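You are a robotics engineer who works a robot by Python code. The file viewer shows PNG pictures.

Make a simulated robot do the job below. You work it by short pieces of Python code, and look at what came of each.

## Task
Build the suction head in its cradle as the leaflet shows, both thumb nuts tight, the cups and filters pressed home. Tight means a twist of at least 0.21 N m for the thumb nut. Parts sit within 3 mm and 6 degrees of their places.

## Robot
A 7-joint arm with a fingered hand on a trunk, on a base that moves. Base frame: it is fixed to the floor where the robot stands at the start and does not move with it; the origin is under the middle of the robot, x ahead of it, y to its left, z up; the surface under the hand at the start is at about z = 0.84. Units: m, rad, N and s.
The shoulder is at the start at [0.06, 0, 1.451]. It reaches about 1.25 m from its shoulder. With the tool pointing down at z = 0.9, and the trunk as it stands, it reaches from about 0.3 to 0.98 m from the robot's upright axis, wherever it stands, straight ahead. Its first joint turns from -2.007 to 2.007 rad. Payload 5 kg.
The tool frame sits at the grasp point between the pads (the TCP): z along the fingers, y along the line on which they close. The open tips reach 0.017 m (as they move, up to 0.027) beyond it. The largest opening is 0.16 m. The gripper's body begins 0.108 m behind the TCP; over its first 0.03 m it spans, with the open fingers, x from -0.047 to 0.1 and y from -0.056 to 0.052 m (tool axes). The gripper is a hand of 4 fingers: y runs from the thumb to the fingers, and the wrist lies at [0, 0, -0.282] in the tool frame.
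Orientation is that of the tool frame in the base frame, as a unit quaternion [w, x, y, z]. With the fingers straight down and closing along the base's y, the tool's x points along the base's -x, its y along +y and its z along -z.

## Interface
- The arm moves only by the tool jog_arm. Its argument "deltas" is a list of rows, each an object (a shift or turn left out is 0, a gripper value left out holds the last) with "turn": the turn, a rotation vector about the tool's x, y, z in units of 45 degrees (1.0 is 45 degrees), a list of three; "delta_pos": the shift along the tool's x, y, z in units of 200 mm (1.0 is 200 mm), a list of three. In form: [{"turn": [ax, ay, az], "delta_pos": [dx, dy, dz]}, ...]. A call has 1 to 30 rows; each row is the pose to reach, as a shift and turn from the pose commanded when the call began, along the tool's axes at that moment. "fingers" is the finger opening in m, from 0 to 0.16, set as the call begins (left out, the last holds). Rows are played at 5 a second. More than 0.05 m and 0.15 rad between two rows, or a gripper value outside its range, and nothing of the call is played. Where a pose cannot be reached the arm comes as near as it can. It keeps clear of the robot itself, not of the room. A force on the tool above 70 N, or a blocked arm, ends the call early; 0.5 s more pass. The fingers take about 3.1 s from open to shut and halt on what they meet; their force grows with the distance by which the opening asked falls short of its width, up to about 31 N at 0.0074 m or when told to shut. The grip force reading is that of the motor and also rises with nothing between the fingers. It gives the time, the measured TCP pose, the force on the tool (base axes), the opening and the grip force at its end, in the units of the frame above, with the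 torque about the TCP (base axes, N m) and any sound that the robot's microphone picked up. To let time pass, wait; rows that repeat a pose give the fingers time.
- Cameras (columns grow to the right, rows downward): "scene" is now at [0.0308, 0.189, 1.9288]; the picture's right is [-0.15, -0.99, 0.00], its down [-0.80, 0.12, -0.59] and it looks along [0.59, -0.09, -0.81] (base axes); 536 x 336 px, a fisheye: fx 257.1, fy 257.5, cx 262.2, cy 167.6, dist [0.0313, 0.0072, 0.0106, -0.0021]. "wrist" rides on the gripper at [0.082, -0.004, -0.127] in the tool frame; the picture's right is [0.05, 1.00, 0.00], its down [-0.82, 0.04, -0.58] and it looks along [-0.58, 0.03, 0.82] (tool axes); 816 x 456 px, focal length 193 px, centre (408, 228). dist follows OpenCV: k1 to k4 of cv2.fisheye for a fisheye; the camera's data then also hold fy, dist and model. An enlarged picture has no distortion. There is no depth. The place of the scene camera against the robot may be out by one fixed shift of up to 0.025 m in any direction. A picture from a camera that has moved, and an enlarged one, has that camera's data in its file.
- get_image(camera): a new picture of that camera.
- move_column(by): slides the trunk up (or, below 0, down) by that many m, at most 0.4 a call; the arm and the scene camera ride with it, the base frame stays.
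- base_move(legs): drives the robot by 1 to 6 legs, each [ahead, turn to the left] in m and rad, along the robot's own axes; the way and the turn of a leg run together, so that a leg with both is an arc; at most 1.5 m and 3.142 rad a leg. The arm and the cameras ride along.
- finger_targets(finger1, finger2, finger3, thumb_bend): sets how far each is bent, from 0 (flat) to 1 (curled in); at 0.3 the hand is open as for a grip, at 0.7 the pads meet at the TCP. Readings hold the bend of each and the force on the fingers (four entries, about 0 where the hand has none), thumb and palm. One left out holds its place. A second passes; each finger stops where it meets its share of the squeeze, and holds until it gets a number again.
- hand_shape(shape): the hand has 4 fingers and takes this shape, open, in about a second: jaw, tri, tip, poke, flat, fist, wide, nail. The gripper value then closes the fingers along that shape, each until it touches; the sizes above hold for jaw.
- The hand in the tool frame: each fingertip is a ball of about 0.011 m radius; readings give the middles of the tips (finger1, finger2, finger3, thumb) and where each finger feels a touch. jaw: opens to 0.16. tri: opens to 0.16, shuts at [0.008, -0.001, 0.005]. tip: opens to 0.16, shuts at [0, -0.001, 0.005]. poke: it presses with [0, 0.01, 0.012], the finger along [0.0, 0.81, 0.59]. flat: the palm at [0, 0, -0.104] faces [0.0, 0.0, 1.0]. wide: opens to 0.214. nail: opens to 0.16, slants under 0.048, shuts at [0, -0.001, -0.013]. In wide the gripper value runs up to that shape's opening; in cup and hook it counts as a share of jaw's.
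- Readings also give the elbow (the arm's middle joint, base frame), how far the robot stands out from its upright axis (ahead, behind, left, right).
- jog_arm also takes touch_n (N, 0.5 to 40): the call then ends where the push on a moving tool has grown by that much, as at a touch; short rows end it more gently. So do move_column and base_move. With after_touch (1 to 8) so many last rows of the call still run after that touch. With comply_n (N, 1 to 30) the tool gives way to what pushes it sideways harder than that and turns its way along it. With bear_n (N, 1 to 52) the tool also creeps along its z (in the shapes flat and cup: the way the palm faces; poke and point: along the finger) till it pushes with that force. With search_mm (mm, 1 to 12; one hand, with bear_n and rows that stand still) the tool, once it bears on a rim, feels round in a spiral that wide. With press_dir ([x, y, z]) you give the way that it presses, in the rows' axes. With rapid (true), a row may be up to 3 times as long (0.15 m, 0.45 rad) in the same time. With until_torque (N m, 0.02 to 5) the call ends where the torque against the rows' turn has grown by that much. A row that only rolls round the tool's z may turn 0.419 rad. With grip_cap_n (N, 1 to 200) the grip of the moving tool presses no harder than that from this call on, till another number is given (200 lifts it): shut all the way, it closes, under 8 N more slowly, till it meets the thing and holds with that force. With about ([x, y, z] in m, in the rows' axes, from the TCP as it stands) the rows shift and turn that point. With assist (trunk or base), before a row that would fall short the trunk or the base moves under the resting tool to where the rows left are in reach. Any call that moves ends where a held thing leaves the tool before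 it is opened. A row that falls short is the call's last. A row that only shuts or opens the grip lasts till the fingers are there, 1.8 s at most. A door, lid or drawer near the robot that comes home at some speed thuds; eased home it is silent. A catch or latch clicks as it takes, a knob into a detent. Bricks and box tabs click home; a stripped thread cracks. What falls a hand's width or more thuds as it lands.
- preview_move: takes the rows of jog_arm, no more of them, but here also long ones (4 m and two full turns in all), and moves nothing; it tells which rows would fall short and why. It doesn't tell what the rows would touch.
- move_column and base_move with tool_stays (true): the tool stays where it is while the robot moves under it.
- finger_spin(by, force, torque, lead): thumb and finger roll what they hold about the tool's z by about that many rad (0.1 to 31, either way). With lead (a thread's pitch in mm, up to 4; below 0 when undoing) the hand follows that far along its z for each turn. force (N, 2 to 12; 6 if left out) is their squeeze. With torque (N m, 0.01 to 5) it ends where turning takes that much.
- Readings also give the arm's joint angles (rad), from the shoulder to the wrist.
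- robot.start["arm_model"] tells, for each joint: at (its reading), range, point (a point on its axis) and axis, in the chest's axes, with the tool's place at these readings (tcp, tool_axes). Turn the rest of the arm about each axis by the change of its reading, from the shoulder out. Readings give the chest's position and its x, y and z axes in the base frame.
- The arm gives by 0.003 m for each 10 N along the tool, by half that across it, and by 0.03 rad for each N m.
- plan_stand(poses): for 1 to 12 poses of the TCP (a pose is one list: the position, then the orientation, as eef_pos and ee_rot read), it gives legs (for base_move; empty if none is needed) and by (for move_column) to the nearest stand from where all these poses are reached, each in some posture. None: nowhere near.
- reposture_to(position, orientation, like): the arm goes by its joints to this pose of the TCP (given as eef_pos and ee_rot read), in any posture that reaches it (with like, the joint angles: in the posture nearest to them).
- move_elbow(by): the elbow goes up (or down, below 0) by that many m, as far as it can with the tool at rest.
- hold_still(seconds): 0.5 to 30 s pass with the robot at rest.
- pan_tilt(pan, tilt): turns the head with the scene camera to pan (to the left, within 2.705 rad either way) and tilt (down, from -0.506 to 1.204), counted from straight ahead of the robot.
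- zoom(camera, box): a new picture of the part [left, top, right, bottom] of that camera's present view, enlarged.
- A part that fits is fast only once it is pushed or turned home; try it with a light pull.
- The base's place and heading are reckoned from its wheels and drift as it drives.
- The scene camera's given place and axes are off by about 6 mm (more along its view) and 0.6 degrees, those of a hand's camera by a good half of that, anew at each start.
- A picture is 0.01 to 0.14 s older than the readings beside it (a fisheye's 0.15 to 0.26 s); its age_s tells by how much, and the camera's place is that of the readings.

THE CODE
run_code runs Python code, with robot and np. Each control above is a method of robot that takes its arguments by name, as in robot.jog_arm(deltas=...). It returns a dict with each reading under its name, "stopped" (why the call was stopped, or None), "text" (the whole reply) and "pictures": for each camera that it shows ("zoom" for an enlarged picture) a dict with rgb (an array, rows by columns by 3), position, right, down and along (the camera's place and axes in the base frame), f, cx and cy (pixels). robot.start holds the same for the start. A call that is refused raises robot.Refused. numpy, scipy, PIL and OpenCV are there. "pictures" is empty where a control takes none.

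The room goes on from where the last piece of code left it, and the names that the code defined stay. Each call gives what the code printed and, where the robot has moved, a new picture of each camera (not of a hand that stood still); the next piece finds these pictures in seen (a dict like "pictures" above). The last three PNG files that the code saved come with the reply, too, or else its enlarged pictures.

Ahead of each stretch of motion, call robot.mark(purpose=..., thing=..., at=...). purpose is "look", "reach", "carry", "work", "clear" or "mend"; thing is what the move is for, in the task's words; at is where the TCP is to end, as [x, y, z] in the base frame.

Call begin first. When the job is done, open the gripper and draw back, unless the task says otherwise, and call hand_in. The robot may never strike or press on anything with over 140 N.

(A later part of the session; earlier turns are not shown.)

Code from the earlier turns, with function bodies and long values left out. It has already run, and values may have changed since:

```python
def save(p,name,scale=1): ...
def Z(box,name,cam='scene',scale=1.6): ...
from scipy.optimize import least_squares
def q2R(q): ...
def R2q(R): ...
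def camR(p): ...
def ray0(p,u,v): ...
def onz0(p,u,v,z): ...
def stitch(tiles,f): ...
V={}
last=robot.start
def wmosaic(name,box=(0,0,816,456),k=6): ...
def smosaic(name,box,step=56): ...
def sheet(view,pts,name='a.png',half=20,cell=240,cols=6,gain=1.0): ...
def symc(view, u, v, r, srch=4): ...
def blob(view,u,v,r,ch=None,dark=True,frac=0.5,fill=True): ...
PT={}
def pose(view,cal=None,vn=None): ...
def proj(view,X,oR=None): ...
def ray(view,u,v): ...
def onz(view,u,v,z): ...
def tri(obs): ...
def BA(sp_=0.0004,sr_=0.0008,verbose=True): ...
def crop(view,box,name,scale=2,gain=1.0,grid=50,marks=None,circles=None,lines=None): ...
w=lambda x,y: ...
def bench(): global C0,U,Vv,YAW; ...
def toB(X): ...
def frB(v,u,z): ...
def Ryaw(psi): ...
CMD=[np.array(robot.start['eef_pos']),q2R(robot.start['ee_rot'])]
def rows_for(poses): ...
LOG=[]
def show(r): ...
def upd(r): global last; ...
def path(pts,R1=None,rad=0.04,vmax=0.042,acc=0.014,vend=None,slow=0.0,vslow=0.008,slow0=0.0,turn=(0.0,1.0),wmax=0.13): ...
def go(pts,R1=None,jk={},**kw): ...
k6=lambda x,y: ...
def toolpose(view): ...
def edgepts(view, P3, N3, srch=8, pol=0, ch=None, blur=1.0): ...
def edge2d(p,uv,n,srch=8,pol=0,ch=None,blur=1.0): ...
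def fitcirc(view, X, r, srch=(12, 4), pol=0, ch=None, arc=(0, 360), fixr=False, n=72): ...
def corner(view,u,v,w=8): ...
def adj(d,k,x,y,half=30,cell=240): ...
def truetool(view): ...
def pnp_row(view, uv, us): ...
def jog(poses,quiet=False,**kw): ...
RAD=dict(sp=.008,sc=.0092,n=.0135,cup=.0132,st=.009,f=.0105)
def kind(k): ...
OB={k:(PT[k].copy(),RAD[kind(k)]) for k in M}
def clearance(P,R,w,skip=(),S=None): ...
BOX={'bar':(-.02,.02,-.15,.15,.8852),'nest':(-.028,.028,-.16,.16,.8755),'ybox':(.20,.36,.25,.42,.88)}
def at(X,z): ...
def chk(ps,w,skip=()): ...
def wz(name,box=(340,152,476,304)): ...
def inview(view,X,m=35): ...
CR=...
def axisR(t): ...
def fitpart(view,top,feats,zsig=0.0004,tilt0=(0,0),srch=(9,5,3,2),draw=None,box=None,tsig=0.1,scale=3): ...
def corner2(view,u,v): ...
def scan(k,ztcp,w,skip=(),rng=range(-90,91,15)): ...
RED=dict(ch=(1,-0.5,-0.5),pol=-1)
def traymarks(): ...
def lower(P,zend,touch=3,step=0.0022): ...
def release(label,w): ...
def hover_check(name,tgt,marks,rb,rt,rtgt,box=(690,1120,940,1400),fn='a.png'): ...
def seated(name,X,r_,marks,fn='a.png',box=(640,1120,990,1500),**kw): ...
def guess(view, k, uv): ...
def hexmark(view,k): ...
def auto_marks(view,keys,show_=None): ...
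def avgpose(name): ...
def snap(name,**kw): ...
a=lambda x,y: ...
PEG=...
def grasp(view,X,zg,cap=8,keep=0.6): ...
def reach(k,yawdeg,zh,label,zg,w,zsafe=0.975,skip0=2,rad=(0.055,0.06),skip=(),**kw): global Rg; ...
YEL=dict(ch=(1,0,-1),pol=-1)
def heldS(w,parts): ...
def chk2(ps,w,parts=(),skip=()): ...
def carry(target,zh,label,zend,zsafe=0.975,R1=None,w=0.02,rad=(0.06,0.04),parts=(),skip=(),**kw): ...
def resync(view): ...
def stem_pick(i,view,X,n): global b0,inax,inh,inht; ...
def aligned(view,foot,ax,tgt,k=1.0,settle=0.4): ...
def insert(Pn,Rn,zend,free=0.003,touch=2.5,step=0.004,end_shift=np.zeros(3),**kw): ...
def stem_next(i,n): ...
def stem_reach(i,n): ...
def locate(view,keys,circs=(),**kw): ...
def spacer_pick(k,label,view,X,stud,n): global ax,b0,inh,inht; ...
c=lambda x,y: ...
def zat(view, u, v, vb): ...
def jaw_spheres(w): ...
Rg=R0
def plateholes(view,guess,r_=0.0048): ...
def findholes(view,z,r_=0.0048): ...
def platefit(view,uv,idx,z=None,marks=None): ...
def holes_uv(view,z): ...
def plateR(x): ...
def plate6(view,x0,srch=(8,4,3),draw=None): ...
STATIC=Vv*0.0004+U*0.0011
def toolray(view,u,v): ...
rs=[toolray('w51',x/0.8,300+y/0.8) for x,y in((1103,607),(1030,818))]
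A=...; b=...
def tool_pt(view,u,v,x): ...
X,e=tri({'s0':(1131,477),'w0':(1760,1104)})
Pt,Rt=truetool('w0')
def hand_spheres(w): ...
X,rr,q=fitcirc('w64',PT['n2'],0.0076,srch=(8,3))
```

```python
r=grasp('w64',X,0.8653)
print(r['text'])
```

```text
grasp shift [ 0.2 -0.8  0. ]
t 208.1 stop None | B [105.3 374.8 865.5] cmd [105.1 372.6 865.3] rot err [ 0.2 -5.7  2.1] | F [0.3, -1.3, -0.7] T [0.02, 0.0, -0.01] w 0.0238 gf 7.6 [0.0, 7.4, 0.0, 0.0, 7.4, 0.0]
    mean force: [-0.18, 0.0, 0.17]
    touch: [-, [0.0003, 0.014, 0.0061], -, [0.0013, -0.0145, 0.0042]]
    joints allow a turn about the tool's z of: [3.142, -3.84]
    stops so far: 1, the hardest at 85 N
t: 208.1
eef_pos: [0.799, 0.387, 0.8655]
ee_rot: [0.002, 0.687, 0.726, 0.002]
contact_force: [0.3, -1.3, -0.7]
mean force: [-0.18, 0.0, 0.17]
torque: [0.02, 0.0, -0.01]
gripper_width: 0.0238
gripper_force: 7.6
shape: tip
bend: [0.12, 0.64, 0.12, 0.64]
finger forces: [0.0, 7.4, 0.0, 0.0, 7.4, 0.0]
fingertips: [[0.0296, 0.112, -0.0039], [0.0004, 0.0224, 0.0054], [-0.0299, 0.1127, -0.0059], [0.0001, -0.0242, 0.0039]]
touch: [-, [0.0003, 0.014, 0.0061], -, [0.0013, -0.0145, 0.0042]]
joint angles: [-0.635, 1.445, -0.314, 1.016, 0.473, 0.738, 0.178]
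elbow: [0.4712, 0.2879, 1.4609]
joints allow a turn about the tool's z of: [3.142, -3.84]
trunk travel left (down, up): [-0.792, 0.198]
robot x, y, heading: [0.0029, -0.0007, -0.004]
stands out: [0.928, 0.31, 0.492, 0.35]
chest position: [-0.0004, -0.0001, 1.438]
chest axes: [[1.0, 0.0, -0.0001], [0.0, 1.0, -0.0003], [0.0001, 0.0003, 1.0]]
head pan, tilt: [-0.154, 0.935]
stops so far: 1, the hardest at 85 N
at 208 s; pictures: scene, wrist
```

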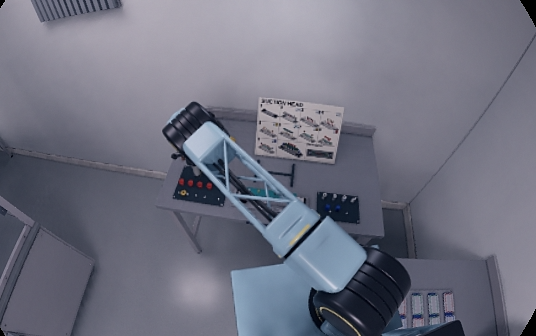

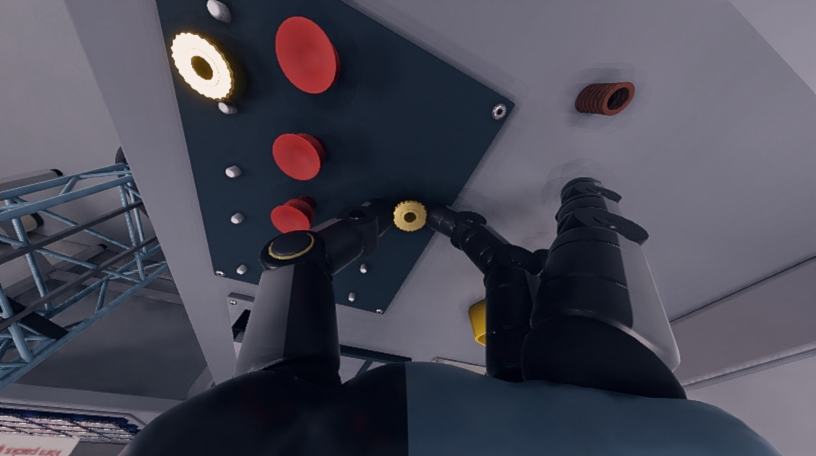

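```python
OB.pop('n2')
snap('w65'); locate('w65',CR,traymarks())
Pt,Rt=truetool('w65'); print(toB(Pt), toB(CMD[0]))
Xn,rr,q=fitcirc('w65',X,0.00448,pol=1,srch=(12,4,3)); print(toB(Xn),rr,q)
crop('w65',(620,1100,1020,1500),'a.png',2,1.3,grid=50,circles=[(Xn,0.014),(Xn,0.0045),(Xn,0.0075)])
print(YEL,RED)
```

```text
w65 marks {'C_fl': 16.7, 'L_fr': 0.1, 'L_fl': 0.3, 'cup2': 0.1, 'cup3': 0.4, 'cup4': 0.6} | tool-cmd [0.9 1.3 0.1] [ 2.9 -5.5  3.9]
[106.  373.9 865.4] [105.1 372.6 865.3]
[105.7 374.2 865.5] 0.004956827520610119 1.0
{'ch': (1, 0, -1), 'pol': -1} {'ch': (1, -0.5, -0.5), 'pol': -1}
at 208 s; pictures: a.png
```

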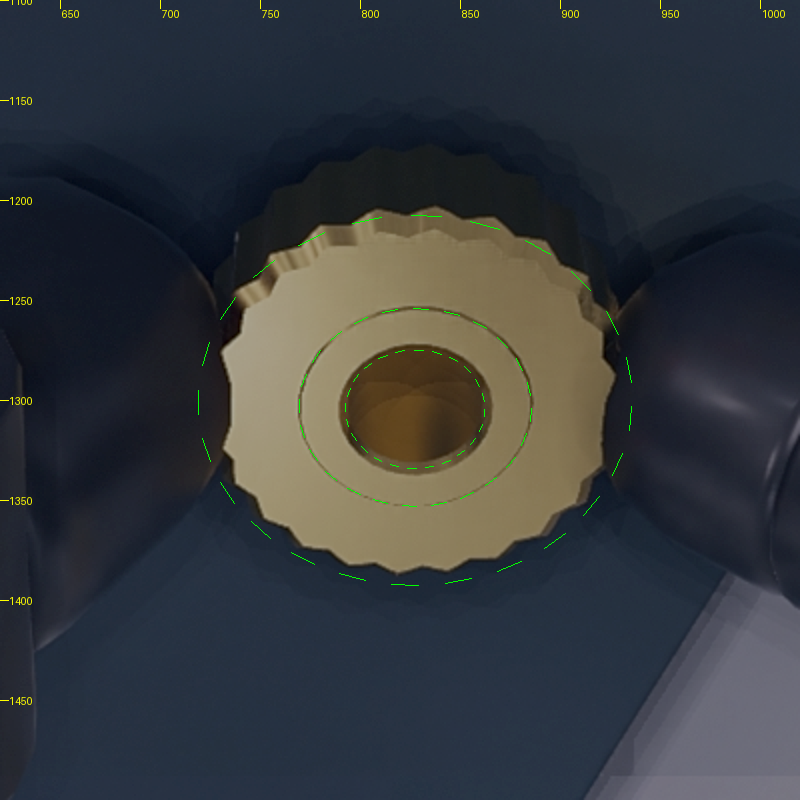

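```python
inh=Rt.T@(Xn-Pt); print(inh*1000)
NUTP=[(inh[0],inh[1],inh[2]+0.005,0.0145),(inh[0],inh[1],inh[2]+0.009,0.0075)]
tgt=PT['studR']-at(Rg@inh,0)-STATIC
r=carry(tgt,0.9565,'thumb nut 1',0.951,zsafe=0.988,R1=Rg,w=0.024,parts=NUTP[1:],skip=('studR',),rad=(0.06,0.03))
```

```text
[ 0.3177 -0.1514 -0.0445]
20 rows, clearance (np.float64(19.7), 'plate', 18.0)
t 212.6 stop None | B [  1.  -95.3 955.8] cmd [  0.4 -96.8 956.5] rot err [1.3 4.3 3.5] | F [0.6, 0.3, -0.7] T [-0.01, 0.04, 0.0] w 0.0238 gf 7.7 [0.0, 7.2, 0.0, 0.0, 7.2, 0.0]
    touch: [-, [-0.0014, 0.0135, 0.0058], -, [0.0011, -0.0137, 0.0037]]
    joints allow a turn about the tool's z of: [4.363, -4.189]
    stops so far: 1, the hardest at 85 N
at 213 s; pictures: scene, wrist
```

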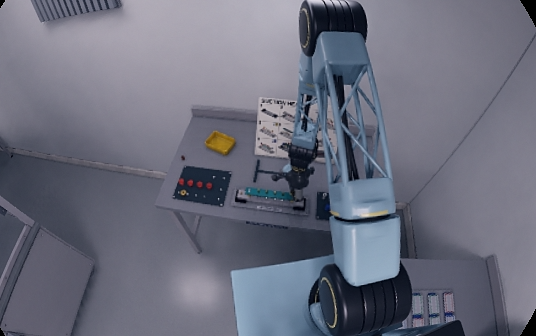

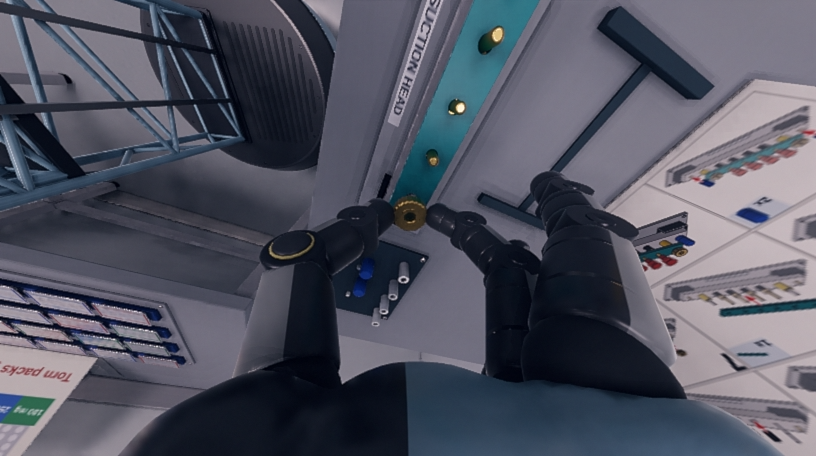

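```python
snap('w66'); locate('w66',CR)
Pt,Rt=truetool('w66'); print(toB(Pt), toB(CMD[0]))
Xn=Pt+Rt@inh
crop('w66',(620,1020,1020,1500),'a.png',2,1.5,grid=50,circles=[(Xn,0.0045),(Xn,0.0075),(at(PT['studR'],0.9352),0.004),(at(PT['studR'],0.9205),0.004)])
crop('w66',(600,0,1500,1500),'b.png',0.7,1.3,grid=100,circles=[(at(PT[k],0.941),0.003) for k in('p2','p3','p4')]+[(at(PT[k],0.9205),0.004) for k in('p2','p3','p4')])
```

```text
w66 marks {'lab_nr': 0.2, 'lab_fr': 0.3, 'C_nr': 13.9, 'C_fr': 4.5, 'R_nl': 23.1, 'R_fl': 0.3, 'R_nr': 9.7, 'R_fr': 0.1} | tool-cmd [-0.5  1.3 -0.1] [1.4 3.6 3.1]
[ -0.1 -95.5 956.4] [  0.4 -96.8 956.5]
at 213 s; pictures: a.png, b.png
```

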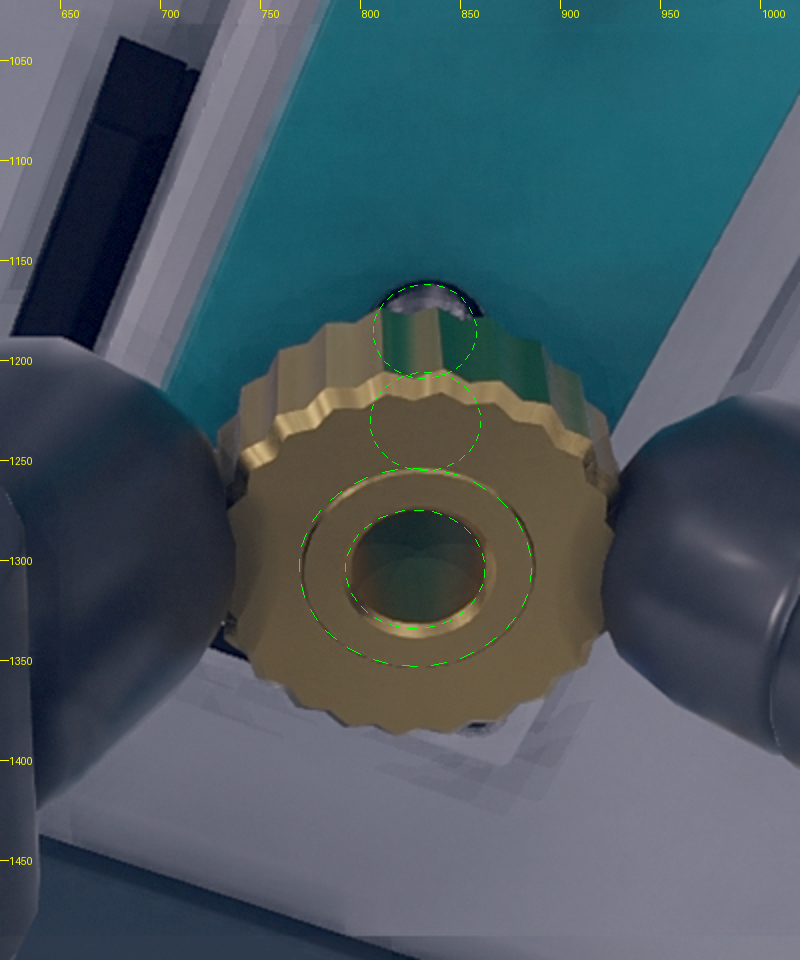

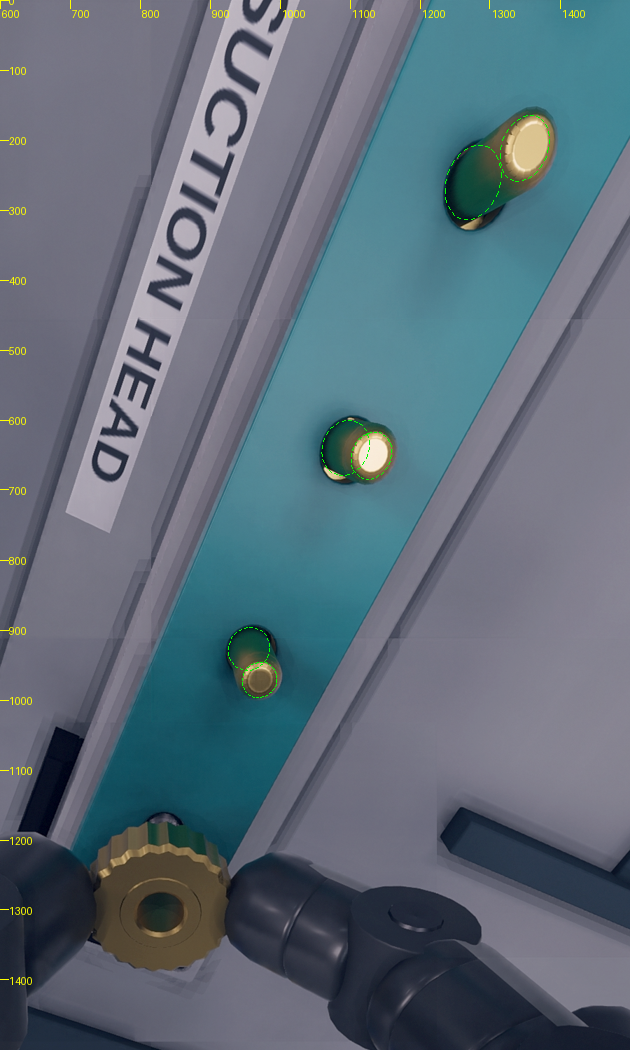

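```python
ax=-Rt[:,2]; foot=Xn-ax*0.0158; print(toB(Xn),toB(foot),ax)
Pn,Rn=aligned('w66',foot,ax,PT['studR']); print(toB(Pn))
r=insert(Pn,Rn,0.944,free=0.003,touch=3,step=0.0022)
```

```text
[ -0.4 -95.3 956.4] [ -0.5 -95.3 940.6] [ 0.0036 -0.0014  1.    ]
[  0.9 -97.  956.5]
t 214.3 stop None | B [  1.5 -95.5 943.3] cmd [  0.9 -97.  944. ] rot err [-1.3 -2.1  3.5] | F [-0.4, -0.2, -0.9] T [0.0, 0.02, -0.03] w 0.0238 gf 8.5 [0.0, 6.9, 0.0, 0.0, 7.5, 0.0]
    touch: [-, [-0.0009, 0.0136, 0.0062], -, [0.0014, -0.0138, 0.0036]]
    joints allow a turn about the tool's z of: [4.363, -4.189]
    stops so far: 1, the hardest at 85 N
at 214 s; pictures: scene, wrist
```

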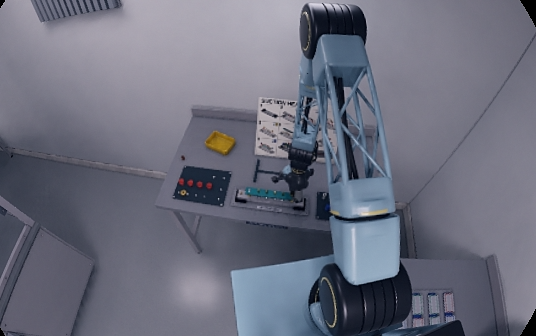

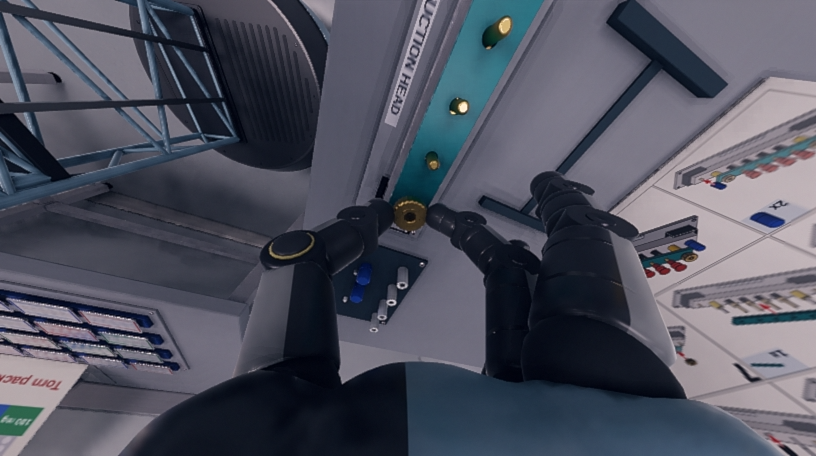

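```python
r=lower(CMD[0],0.9355,touch=3,step=0.0018)
snap('w67'); locate('w67',CR)
Pt,Rt=truetool('w67'); print(toB(Pt), toB(CMD[0]))
Xn=Pt+Rt@inh
crop('w67',(620,1020,1020,1500),'a.png',2,1.5,grid=50,circles=[(Xn,0.0045),(Xn,0.0075),(at(PT['studR'],0.9352),0.004)])
```

```text
t 215.7 stop stopped in row 4: the force on the tool changed by as much as was asked; the commanded pose now lies on the row's line, as far along as the tool got | B [  1.  -96.6 940.7] cmd [  0.9 -97.  940.7] rot err [ 1.6 -4.8  2.1] | F [-0.6, -0.1, 1.3] T [0.01, -0.02, 0.0] w 0.0239 gf 8.0 [0.1, 7.6, 0.0, 0.0, 8.3, 0.1]
    touch: [-, [-0.0016, 0.0142, 0.006], -, [0.0004, -0.0139, 0.0044]]
    joints allow a turn about the tool's z of: [4.363, -4.189]
    stops so far: 1, the hardest at 85 N
    stopped in row 4: the force on the tool changed by as much as was asked; the commanded pose now lies on the row's line, as far along as the tool got
w67 marks {'lab_nr': 0.1, 'lab_fr': 0.1, 'C_nr': 8.7, 'C_fr': 0.2, 'R_nl': 31.4, 'R_fl': 0.0, 'R_nr': 17.0, 'R_fr': 0.1} | tool-cmd [0.1 0.9 0.5] [ 1.  -3.1  3.2]
[  1.  -96.1 941.2] [  0.9 -97.  940.7]
at 216 s; pictures: scene, wrist, a.png
```

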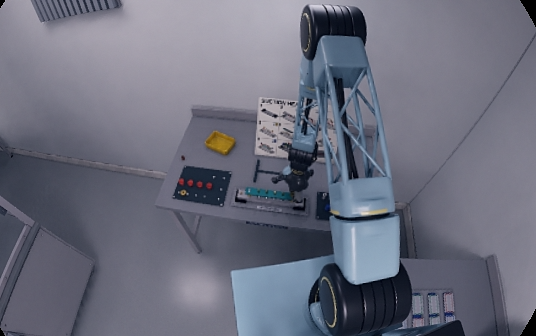

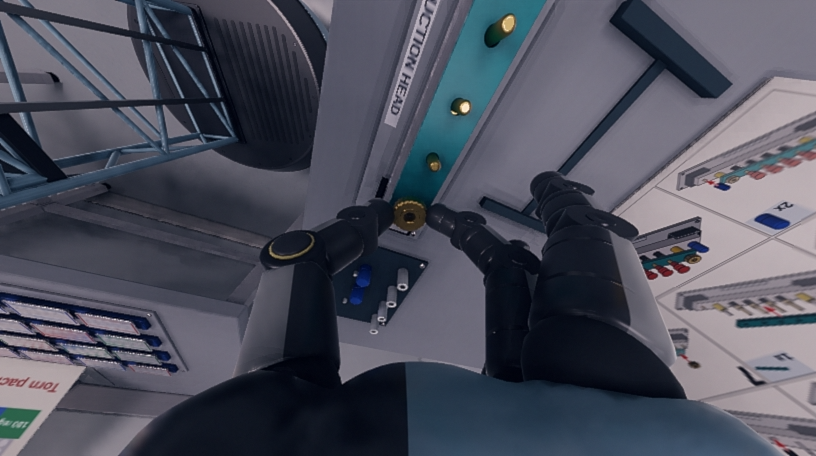

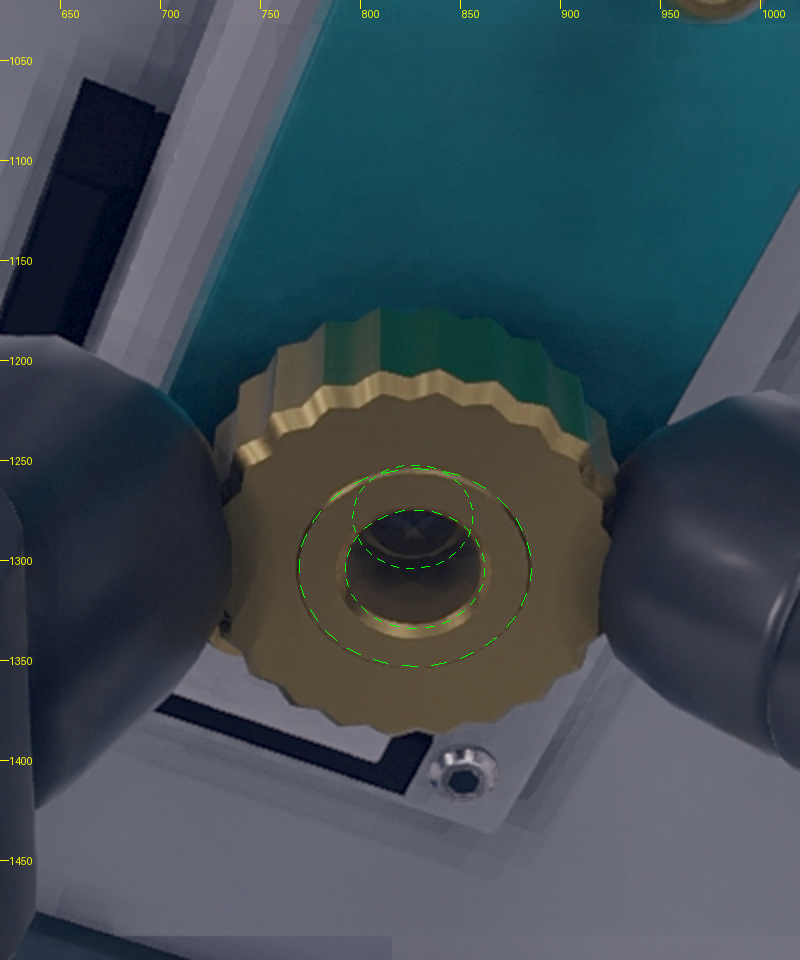

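```python
robot.mark(purpose='work',thing='thumb nut 1',at=at(CMD[0],0.936).tolist())
r=robot.finger_spin(by=6.28,force=7,torque=0.27,lead=2.0); upd(r); print(r['text'])
```

```text
t: 236.8
eef_pos: [0.5597, -0.0341, 0.9387]
ee_rot: [-0.002, 0.725, -0.689, 0.003]
contact_force: [0.0, 0.3, -0.2]
mean force: [-0.12, 0.05, 0.46]
torque: [0.0, -0.03, 0.0]
gripper_width: 0.0318
gripper_force: 0.1
shape: tip
bend: [0.06, 0.62, 0.03, 0.62]
finger forces: [0.1, 0.0, 0.1, 0.1, 0.0, 0.1]
fingertips: [[0.0301, 0.1182, -0.0096], [0.0002, 0.0264, 0.0071], [-0.0305, 0.122, -0.0119], [0.0005, -0.0285, 0.0036]]
joint angles: [-0.14, 0.998, -0.225, 2.124, 1.436, 0.188, 1.676]
elbow: [0.5016, 0.0501, 1.6715]
trunk travel left (down, up): [-0.792, 0.198]
robot x, y, heading: [0.0029, -0.0007, -0.004]
stands out: [0.642, 0.31, 0.35, 0.35]
chest position: [-0.0004, 0.0003, 1.4373]
chest axes: [[1.0, 0.0, -0.0001], [0.0, 1.0, -0.0001], [0.0001, 0.0001, 1.0]]
head pan, tilt: [-0.154, 0.935]
stops so far: 1, the hardest at 85 N
fingers rolled: 6.283
strokes: 3
at 237 s; pictures: scene, wrist
```

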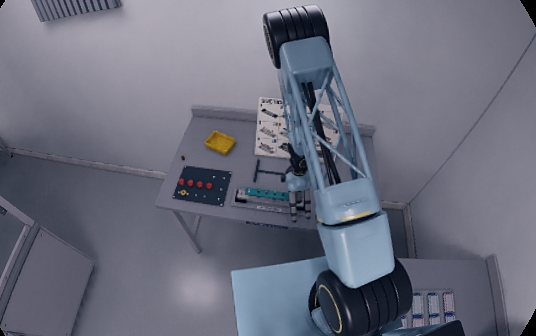

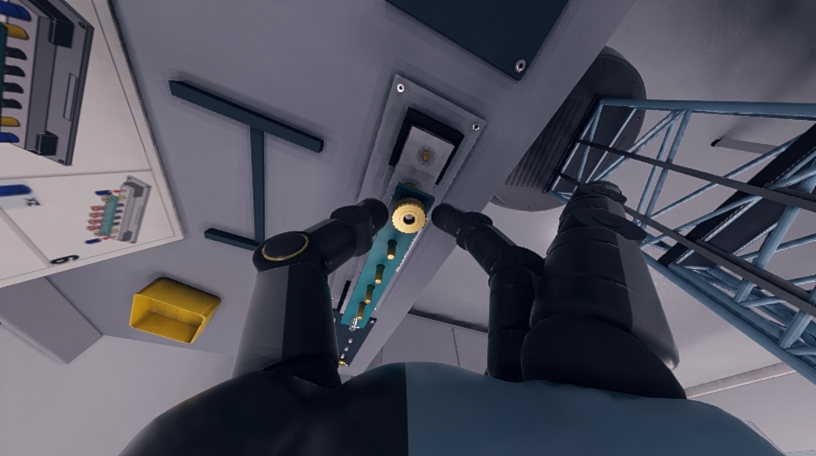

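```python
CMD[0]=at(CMD[0],0.9387); Rm_=q2R(r['ee_rot']); 
yaw_=np.arctan2(Rm_[1,1],Rm_[0,1]); print(np.degrees(yaw_), np.degrees(np.arctan2(Rg[1,1],Rg[0,1])))
CMD[1]=Ryaw(YAW+np.radians(20-180)); print(CMD[1],Rm_)
show(r)
snap('w68'); locate('w68',CR)
Pt,Rt=truetool('w68'); print(toB(Pt), toB(CMD[0]))
Xn=at(PT['studR'],0.9392)
crop('w68',(620,1020,1020,1500),'a.png',2,1.2,grid=50,circles=[(Xn,0.0045),(Xn,0.0075),(at(PT['studR'],0.9352),0.004)])
crop('w68',(400,700,1200,2200),'b.png',0.8,1.3,grid=100,circles=[(at(PT[k],0.941),0.003) for k in('p1','p2','p3','p4')]+[(at(PT[k],0.9205),0.004) for k in('p2','p3','p4')])
Z([232,172,312,222],'c.png',scale=2)
```

```text
-177.08284369560283 3.0395275502688897
[[ 0.053  -0.9986  0.    ]
 [-0.9986 -0.053   0.    ]
 [ 0.      0.     -1.    ]] [[ 0.0509 -0.9987  0.0071]
 [-0.9987 -0.0509 -0.0012]
 [ 0.0016 -0.007  -1.    ]]
t 236.8 stop None | B [ -0.7 -97.8 938.7] cmd [  0.9 -97.  938.7] rot err [-1.2 -7.1 -2.1] | F [0.0, 0.3, -0.2] T [0.0, -0.03, 0.0] w 0.0318 gf 0.1 [0.1, 0.0, 0.1, 0.1, 0.0, 0.1]
    mean force: [-0.12, 0.05, 0.46]
    stops so far: 1, the hardest at 85 N
    fingers rolled: 6.283
    strokes: 3
w68 marks {'lab_nl': 14.7, 'lab_fl': 29.2, 'lab_nr': 10.6, 'lab_fr': 39.8, 'C_nr': 0.3, 'C_fr': 0.7, 'C_nl': 0.8, 'C_fl': 0.1, 'R_nl': 0.4, 'L_nr': 0.2, 'L_fr': 18.7} | tool-cmd [-1.8  0.3  0.5] [-2.4 -5.8 -3.5]
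[ -0.9 -96.7 939.2] [  0.9 -97.  938.7]
at 237 s; pictures: a.png, b.png, c.png
```

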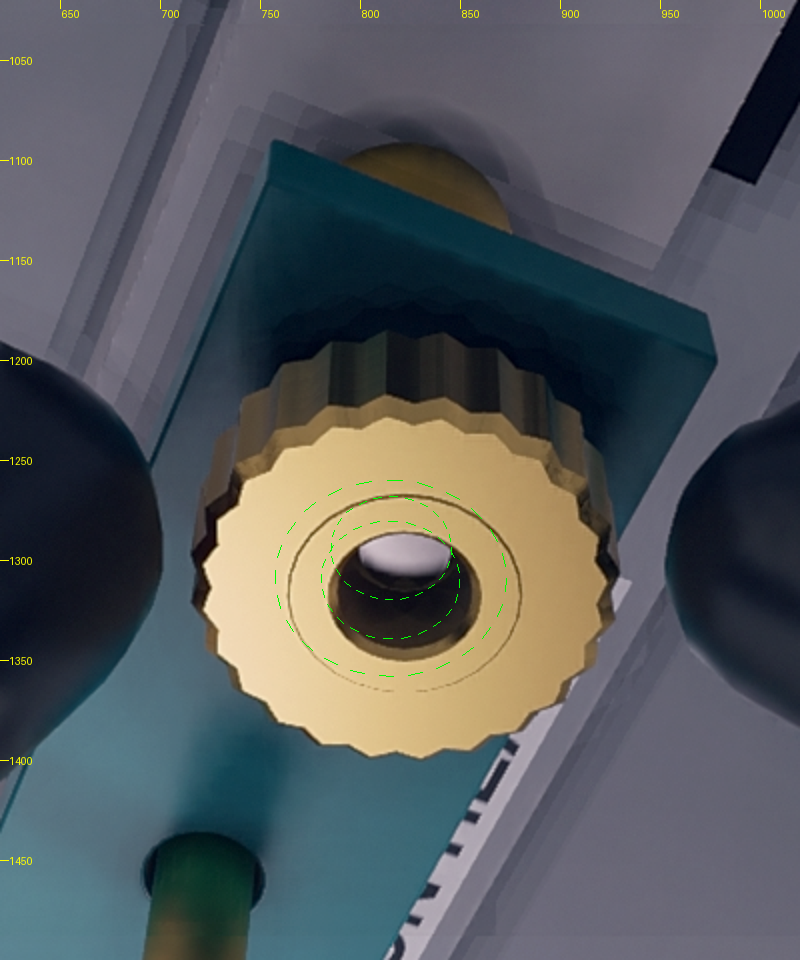

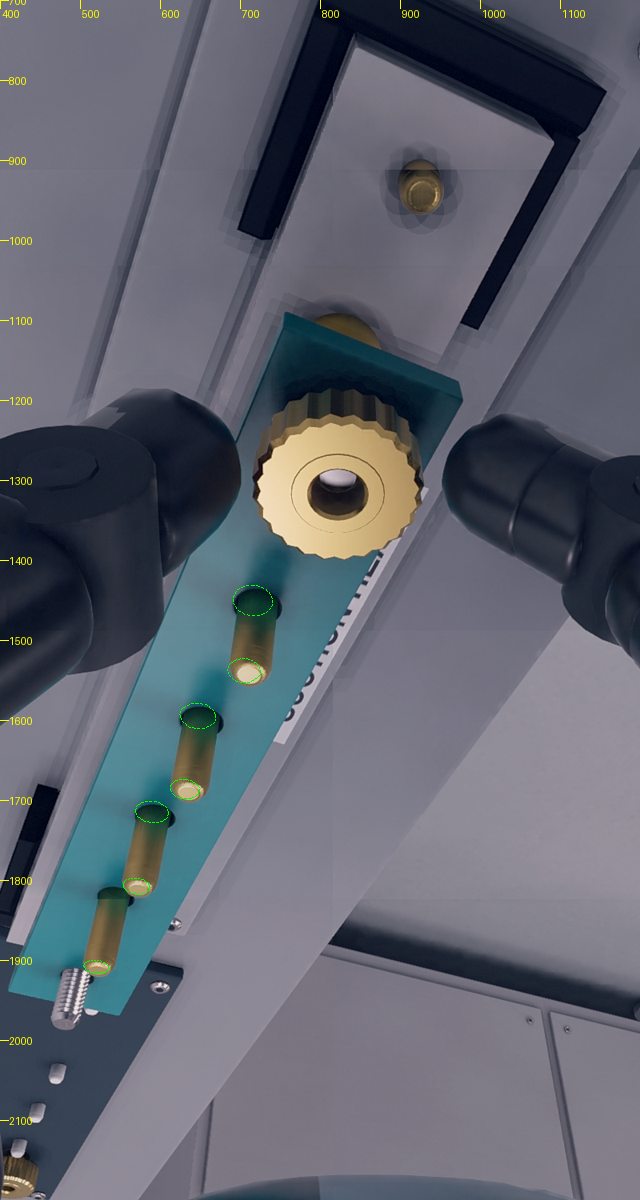

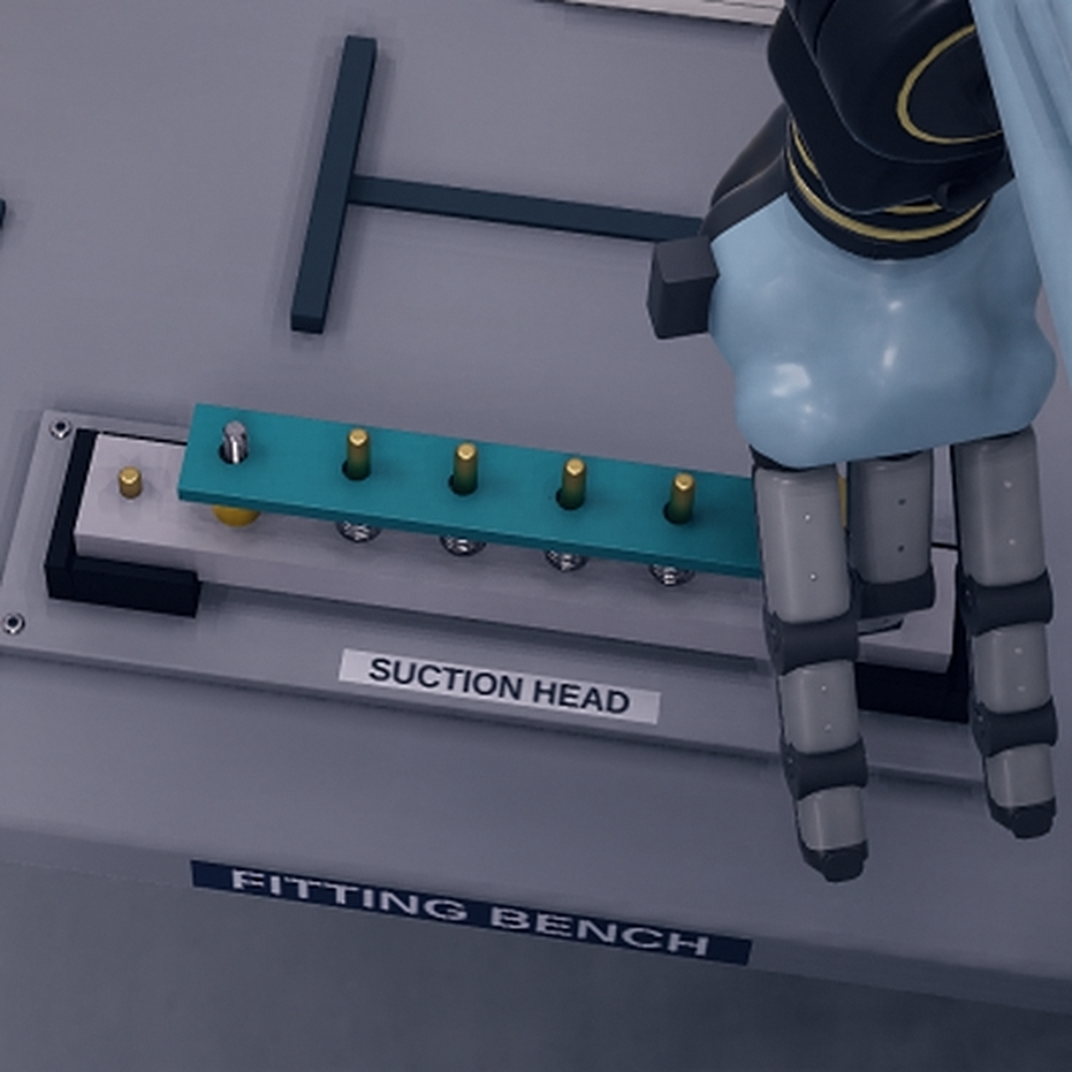

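```python
from scipy.ndimage import map_coordinates
def ringfit(view,X,r=0.0075,srch=6):
    im=V[view]['rgb'].astype(float).sum(2); X=np.array(X,float)
    for it in range(4):
        a=np.radians(np.arange(0,360,4.)); N=np.outer(np.cos(a),Vv)+np.outer(np.sin(a),U)
        uv=proj(view,X+r*N); n=proj(view,X+(r+1e-4)*N)-uv; n/=np.linalg.norm(n,axis=1)[:,None]
        s=np.arange(-srch,srch+.01,0.25); E=[]
        for p,d in zip(uv,n):
            pr=map_coordinates(im,[(p[1]+s*d[1])-0.5,(p[0]+s*d[0])-0.5],order=1); i=np.argmin(pr); E.append(p+s[i]*d)
        E=np.array(E); Q=np.array([onz(view,u,v,X[2]) for u,v in E])[:,:2]
        sol=least_squares(lambda x:(np.linalg.norm(Q-x[:2],axis=1)-x[2])*1000,[X[0],X[1],r],loss='cauchy',f_scale=0.05,x_scale=1e-3); X[:2]=sol.x[:2]; r=sol.x[2]; srch=max(3,srch/2)
    return X,r,np.mean(np.abs(sol.fun)<0.1)
for v,X0 in(('w65',frB(105.7,374.2,865.5)),('w66',frB(-0.4,-95.3,956.4)),('w67',frB(0.7,-95.9,941.2)),('w68',frB(-0.3,-94.5,939.2))):
    Xr,rr,q=ringfit(v,X0); print(v,toB(Xr),round(rr*1000,3),q, toB(pose(v)[0]))
for z in(0.9412,0.939,0.9365):
    for w in(0.024,0.032):
        print(z,w,[(a,round(float(clearance(at(PT['studR'],z),Ryaw(YAW+np.radians(a)),w,skip=('studR','plate','spacerR'))[0]),1)) for a in range(-180,180,15)])
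crop('w68',(760,1260,880,1380),'a.png',7,1.5,grid=20)
crop('w67',(765,1245,885,1365),'b.png',7,2,grid=20)
```

```text
w65 [105.7 374.2 865.5] 7.491 0.9666666666666667 [ 73.2 446.1 992.9]
w66 [ -0.3 -95.2 956.4] 7.595 0.6111111111111112 [ -31.8  -22.8 1083.8]
w67 [  0.7 -96.  941.2] 7.518 0.6888888888888889 [ -32.   -23.5 1068.4]
w68 [ -0.8 -94.8 939.2] 7.556 0.9777777777777777 [  30.  -169.5 1066.7]
0.9412 0.024 [(-180, 30.0), (-165, 25.1), (-150, 19.5), (-135, 13.0), (-120, 6.1), (-105, 0.4), (-90, -2.0), (-75, 0.4), (-60, 6.1), (-45, 13.0), (-30, 19.5), (-15, 25.0), (0, 30.0), (15, 26.0), (30, 21.1), (45, 14.5), (60, 7.2), (75, -5.3), (90, -2.1), (105, -5.3), (120, 7.2), (135, 14.4), (150, 21.1), (165, 26.0)]
0.9412 0.032 [(-180, 31.9), (-165, 26.1), (-150, 19.8), (-135, 12.9), (-120, 5.0), (-105, -2.0), (-90, -5.3), (-75, -2.0), (-60, 4.9), (-45, 12.8), (-30, 19.8), (-15, 26.1), (0, 31.8), (15, 26.8), (30, 21.2), (45, 14.5), (60, 6.3), (75, -5.3), (90, -4.8), (105, -5.3), (120, 6.2), (135, 14.4), (150, 21.2), (165, 26.8)]
0.939 0.024 [(-180, 30.0), (-165, 25.0), (-150, 19.3), (-135, 12.7), (-120, 5.5), (-105, -0.4), (-90, -3.0), (-75, -0.4), (-60, 5.5), (-45, 12.6), (-30, 19.3), (-15, 25.0), (0, 30.0), (15, 26.0), (30, 21.0), (45, 14.3), (60, 6.5), (75, -7.5), (90, -3.6), (105, -7.5), (120, 6.4), (135, 14.2), (150, 20.9), (165, 26.0)]
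0.939 0.032 [(-180, 31.9), (-165, 26.1), (-150, 19.7), (-135, 12.7), (-120, 4.5), (-105, -3.0), (-90, -6.5), (-75, -3.0), (-60, 4.4), (-45, 12.7), (-30, 19.7), (-15, 26.1), (0, 31.8), (15, 26.8), (30, 21.2), (45, 14.3), (60, 6.0), (75, -7.5), (90, -6.2), (105, -7.5), (120, 5.9), (135, 14.3), (150, 21.2), (165, 26.8)]
0.9365 0.024 [(-180, 30.0), (-165, 25.0), (-150, 19.1), (-135, 12.4), (-120, 4.9), (-105, -1.5), (-90, -4.4), (-75, -1.6), (-60, 4.8), (-45, 12.4), (-30, 19.1), (-15, 25.0), (0, 30.0), (15, 26.0), (30, 20.9), (45, 14.1), (60, 6.0), (75, -10.0), (90, -5.2), (105, -10.0), (120, 5.9), (135, 14.1), (150, 20.9), (165, 26.0)]
0.9365 0.032 [(-180, 31.9), (-165, 26.1), (-150, 19.6), (-135, 12.4), (-120, 4.1), (-105, -3.7), (-90, -7.6), (-75, -3.8), (-60, 4.0), (-45, 12.4), (-30, 19.5), (-15, 26.1), (0, 31.8), (15, 26.8), (30, 21.2), (45, 14.1), (60, 5.5), (75, -10.0), (90, -8.2), (105, -10.0), (120, 5.4), (135, 14.0), (150, 21.2), (165, 26.8)]
at 237 s; pictures: a.png, b.png
```

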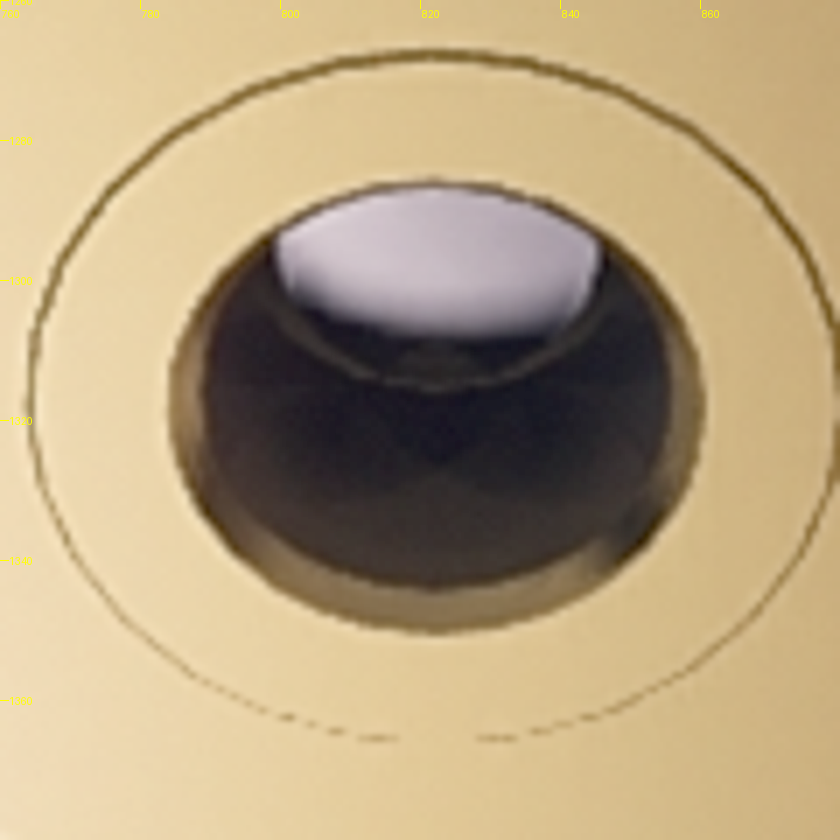

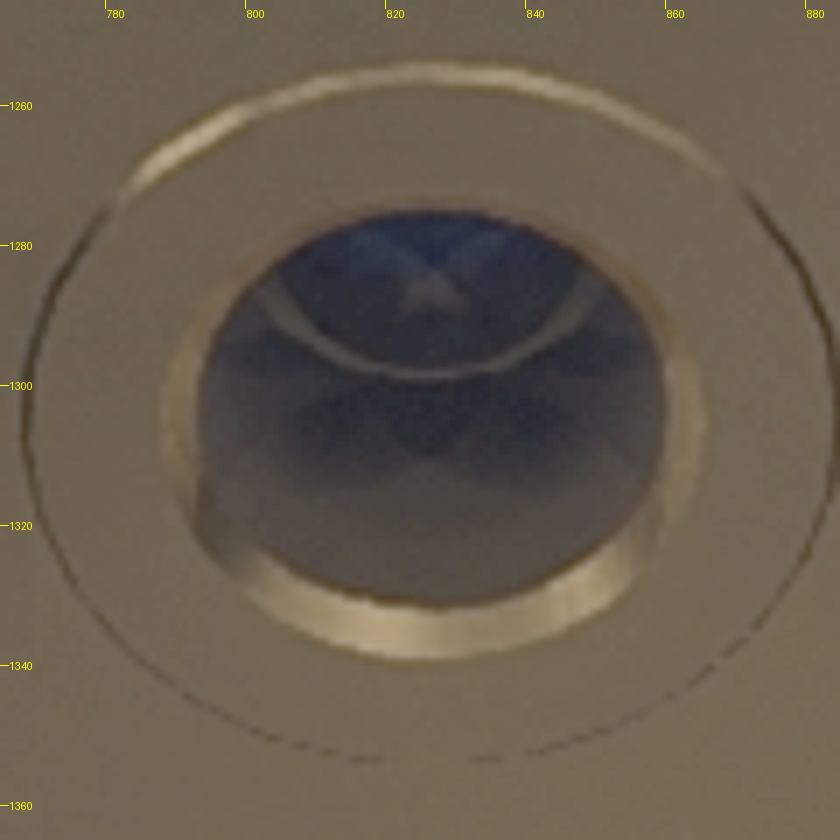

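```python
for j in robot.start['arm_model']['joints'] if isinstance(robot.start['arm_model'],dict) and 'joints' in robot.start['arm_model'] else [robot.start['arm_model']]: print(j)
for l in LOG[-5:]: print(l['joint angles'], l['elbow'])
def Ry(d): return Ryaw(YAW+np.radians(d))
P=CMD[0].copy()
for end in(-220,-230,-240):
    ps=[(P,Ry(a)) for a in np.linspace(-160,end,5)[1:]]
    print(end,robot.preview_move(deltas=rows_for(ps))['text'])
```

```text
{'at': [0.51191, 0.76568, 0.08954, 2.08131, -0.20822, 0.30264, -1.81898], 'range': [[-1.95477, 1.95477], [-0.31416, 2.70526], [-2.56563, 2.56563], [0.03491, 2.56563], [-2.86234, 2.86234], [-2.00713, 2.00713], [-3.00197, 3.00197]], 'point': [[0.0599, 0.0001, -0.0999], [0.0599, 0.0001, 0.0001], [0.1504, -0.0508, 0.108], [0.3904, -0.1812, 0.3302], [0.47, -0.2106, 0.202], [0.5606, -0.2334, -0.0971], [0.5606, -0.2334, -0.1671]], 'axis': [[0.0001, 0.0, -1.0], [0.4898, 0.8718, 0.0], [0.6042, -0.3394, 0.7209], [0.4317, 0.8999, 0.0619], [0.2892, -0.073, -0.9545], [0.2457, 0.9693, 0.0003], [0.0003, 0.0002, -1.0]], 'slides': [False, False, False, False, False, False, False], 'tcp': [0.5607, -0.2334, -0.3788], 'tool_axes': [[-1.0, 0.0001, -0.0003], [0.0001, 1.0, 0.0002], [0.0003, 0.0002, -1.0]]}
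[-0.635, 1.445, -0.314, 1.016, 0.473, 0.738, 0.178] [0.4712, 0.2879, 1.4609]
[0.033, 0.946, -0.035, 2.131, 0.412, 0.073, -0.522] [0.4869, -0.0159, 1.6955]
[0.045, 0.97, -0.023, 2.122, 0.408, 0.047, -0.524] [0.494, -0.0208, 1.6859]
[0.049, 0.976, -0.019, 2.122, 0.407, 0.04, -0.524] [0.4978, -0.0202, 1.6822]
[-0.14, 0.998, -0.225, 2.124, 1.436, 0.188, 1.676] [0.5016, 0.0501, 1.6715]
-220 every row is in reach
fingertips at the last pose, as now bent (base frame): [[0.47, 0.048, 0.947], [0.545, -0.012, 0.932], [0.519, 0.084, 0.95], [0.576, -0.059, 0.935]]
-230 every row is in reach
fingertips at the last pose, as now bent (base frame): [[0.486, 0.063, 0.947], [0.549, -0.01, 0.932], [0.54, 0.09, 0.95], [0.571, -0.061, 0.935]]
-240 every row is in reach
fingertips at the last pose, as now bent (base frame): [[0.504, 0.074, 0.947], [0.554, -0.008, 0.932], [0.562, 0.091, 0.95], [0.566, -0.063, 0.935]]
at 237 s; pictures: scene, wrist
```

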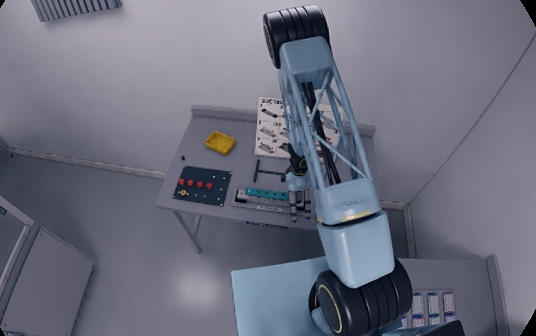

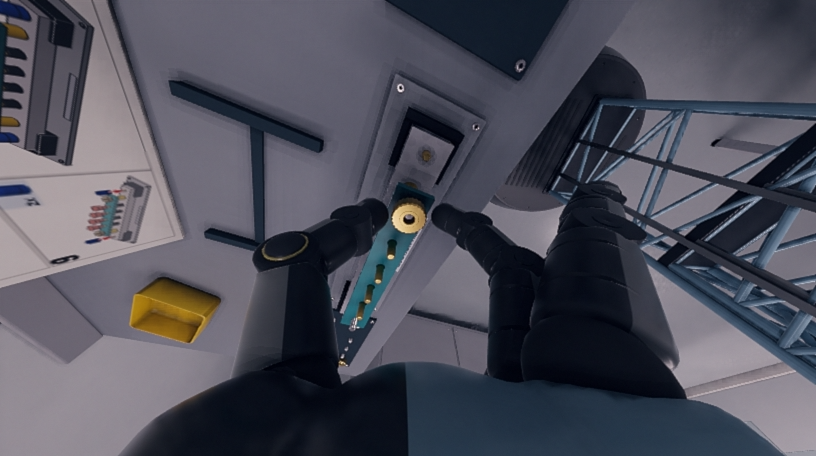

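```python
def turnrows(P,a0,a1,dz=0.0,step=23.9):
    n=int(np.ceil(abs(a1-a0)/step)); return [(P+[0,0,dz*t],Ry(a0+(a1-a0)*t)) for t in np.linspace(0,1,n+1)[1:]]
def myyaw(R,near):
    y=R[:,1]; a=np.degrees(np.arctan2(y@U,y@Vv)); return a+360*np.round((near-a)/360)
def brief(r):
    print('t',r['t'],'stop',r['stopped'],toB(r['eef_pos']),'yaw %.1f'%myyaw(q2R(r['ee_rot']),myyaw(CMD[1],SECT)),'F',r['contact_force'],'T',r['torque'],'w',r['gripper_width'],r['finger forces'],[l for l in r['text'].split('\n') if 'sound' in l or 'heard' in l], r['joint angles'])
SECT=-180
P=CMD[0]+Vv*0.00035+U*0.0012
ps=[(P,Ry(-160))]*3+turnrows(P,-160,-238)
r=jog(ps,quiet=True,fingers=0.0,grip_cap_n=8,until_torque=0.14); brief(r); print(r['text'])
```

```text
t 238.7 stop None [  0.1 -95.6 939.5] yaw -238.2 F [-0.8, 0.0, -1.2] T [0.01, 0.02, 0.03] w 0.0219 [0.0, 7.4, 0.1, 0.1, 6.6, 0.0] [] [-0.258, 1.03, -0.356, 2.119, 1.504, 0.304, 3.023]
t: 238.7
eef_pos: [0.5611, -0.0323, 0.9395]
ee_rot: [0.0, -0.129, 0.992, -0.001]
contact_force: [-0.8, 0.0, -1.2]
torque: [0.01, 0.02, 0.03]
gripper_width: 0.0219
gripper_force: 7.9
shape: tip
bend: [0.23, 0.65, 0.19, 0.64]
finger forces: [0.0, 7.4, 0.1, 0.1, 6.6, 0.0]
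fingertips: [[0.0298, 0.0986, 0.0026], [-0.0004, 0.0207, 0.0073], [-0.0305, 0.1009, 0.0031], [0.0002, -0.0239, 0.0035]]
touch: [-, [-0.0007, 0.0127, 0.0066], -, [-0.0015, -0.0137, 0.0037]]
joint angles: [-0.258, 1.03, -0.356, 2.119, 1.504, 0.304, 3.023]
elbow: [0.498, 0.0977, 1.658]
joints allow a turn about the tool's z of: [0.0, -6.283]
trunk travel left (down, up): [-0.792, 0.198]
robot x, y, heading: [0.0029, -0.0007, -0.004]
stands out: [0.615, 0.31, 0.35, 0.35]
chest position: [-0.0004, 0.0005, 1.4373]
chest axes: [[1.0, 0.0, -0.0001], [0.0, 1.0, -0.0002], [0.0001, 0.0002, 1.0]]
head pan, tilt: [-0.154, 0.935]
stops so far: 1, the hardest at 85 N
at 239 s; pictures: scene, wrist
```

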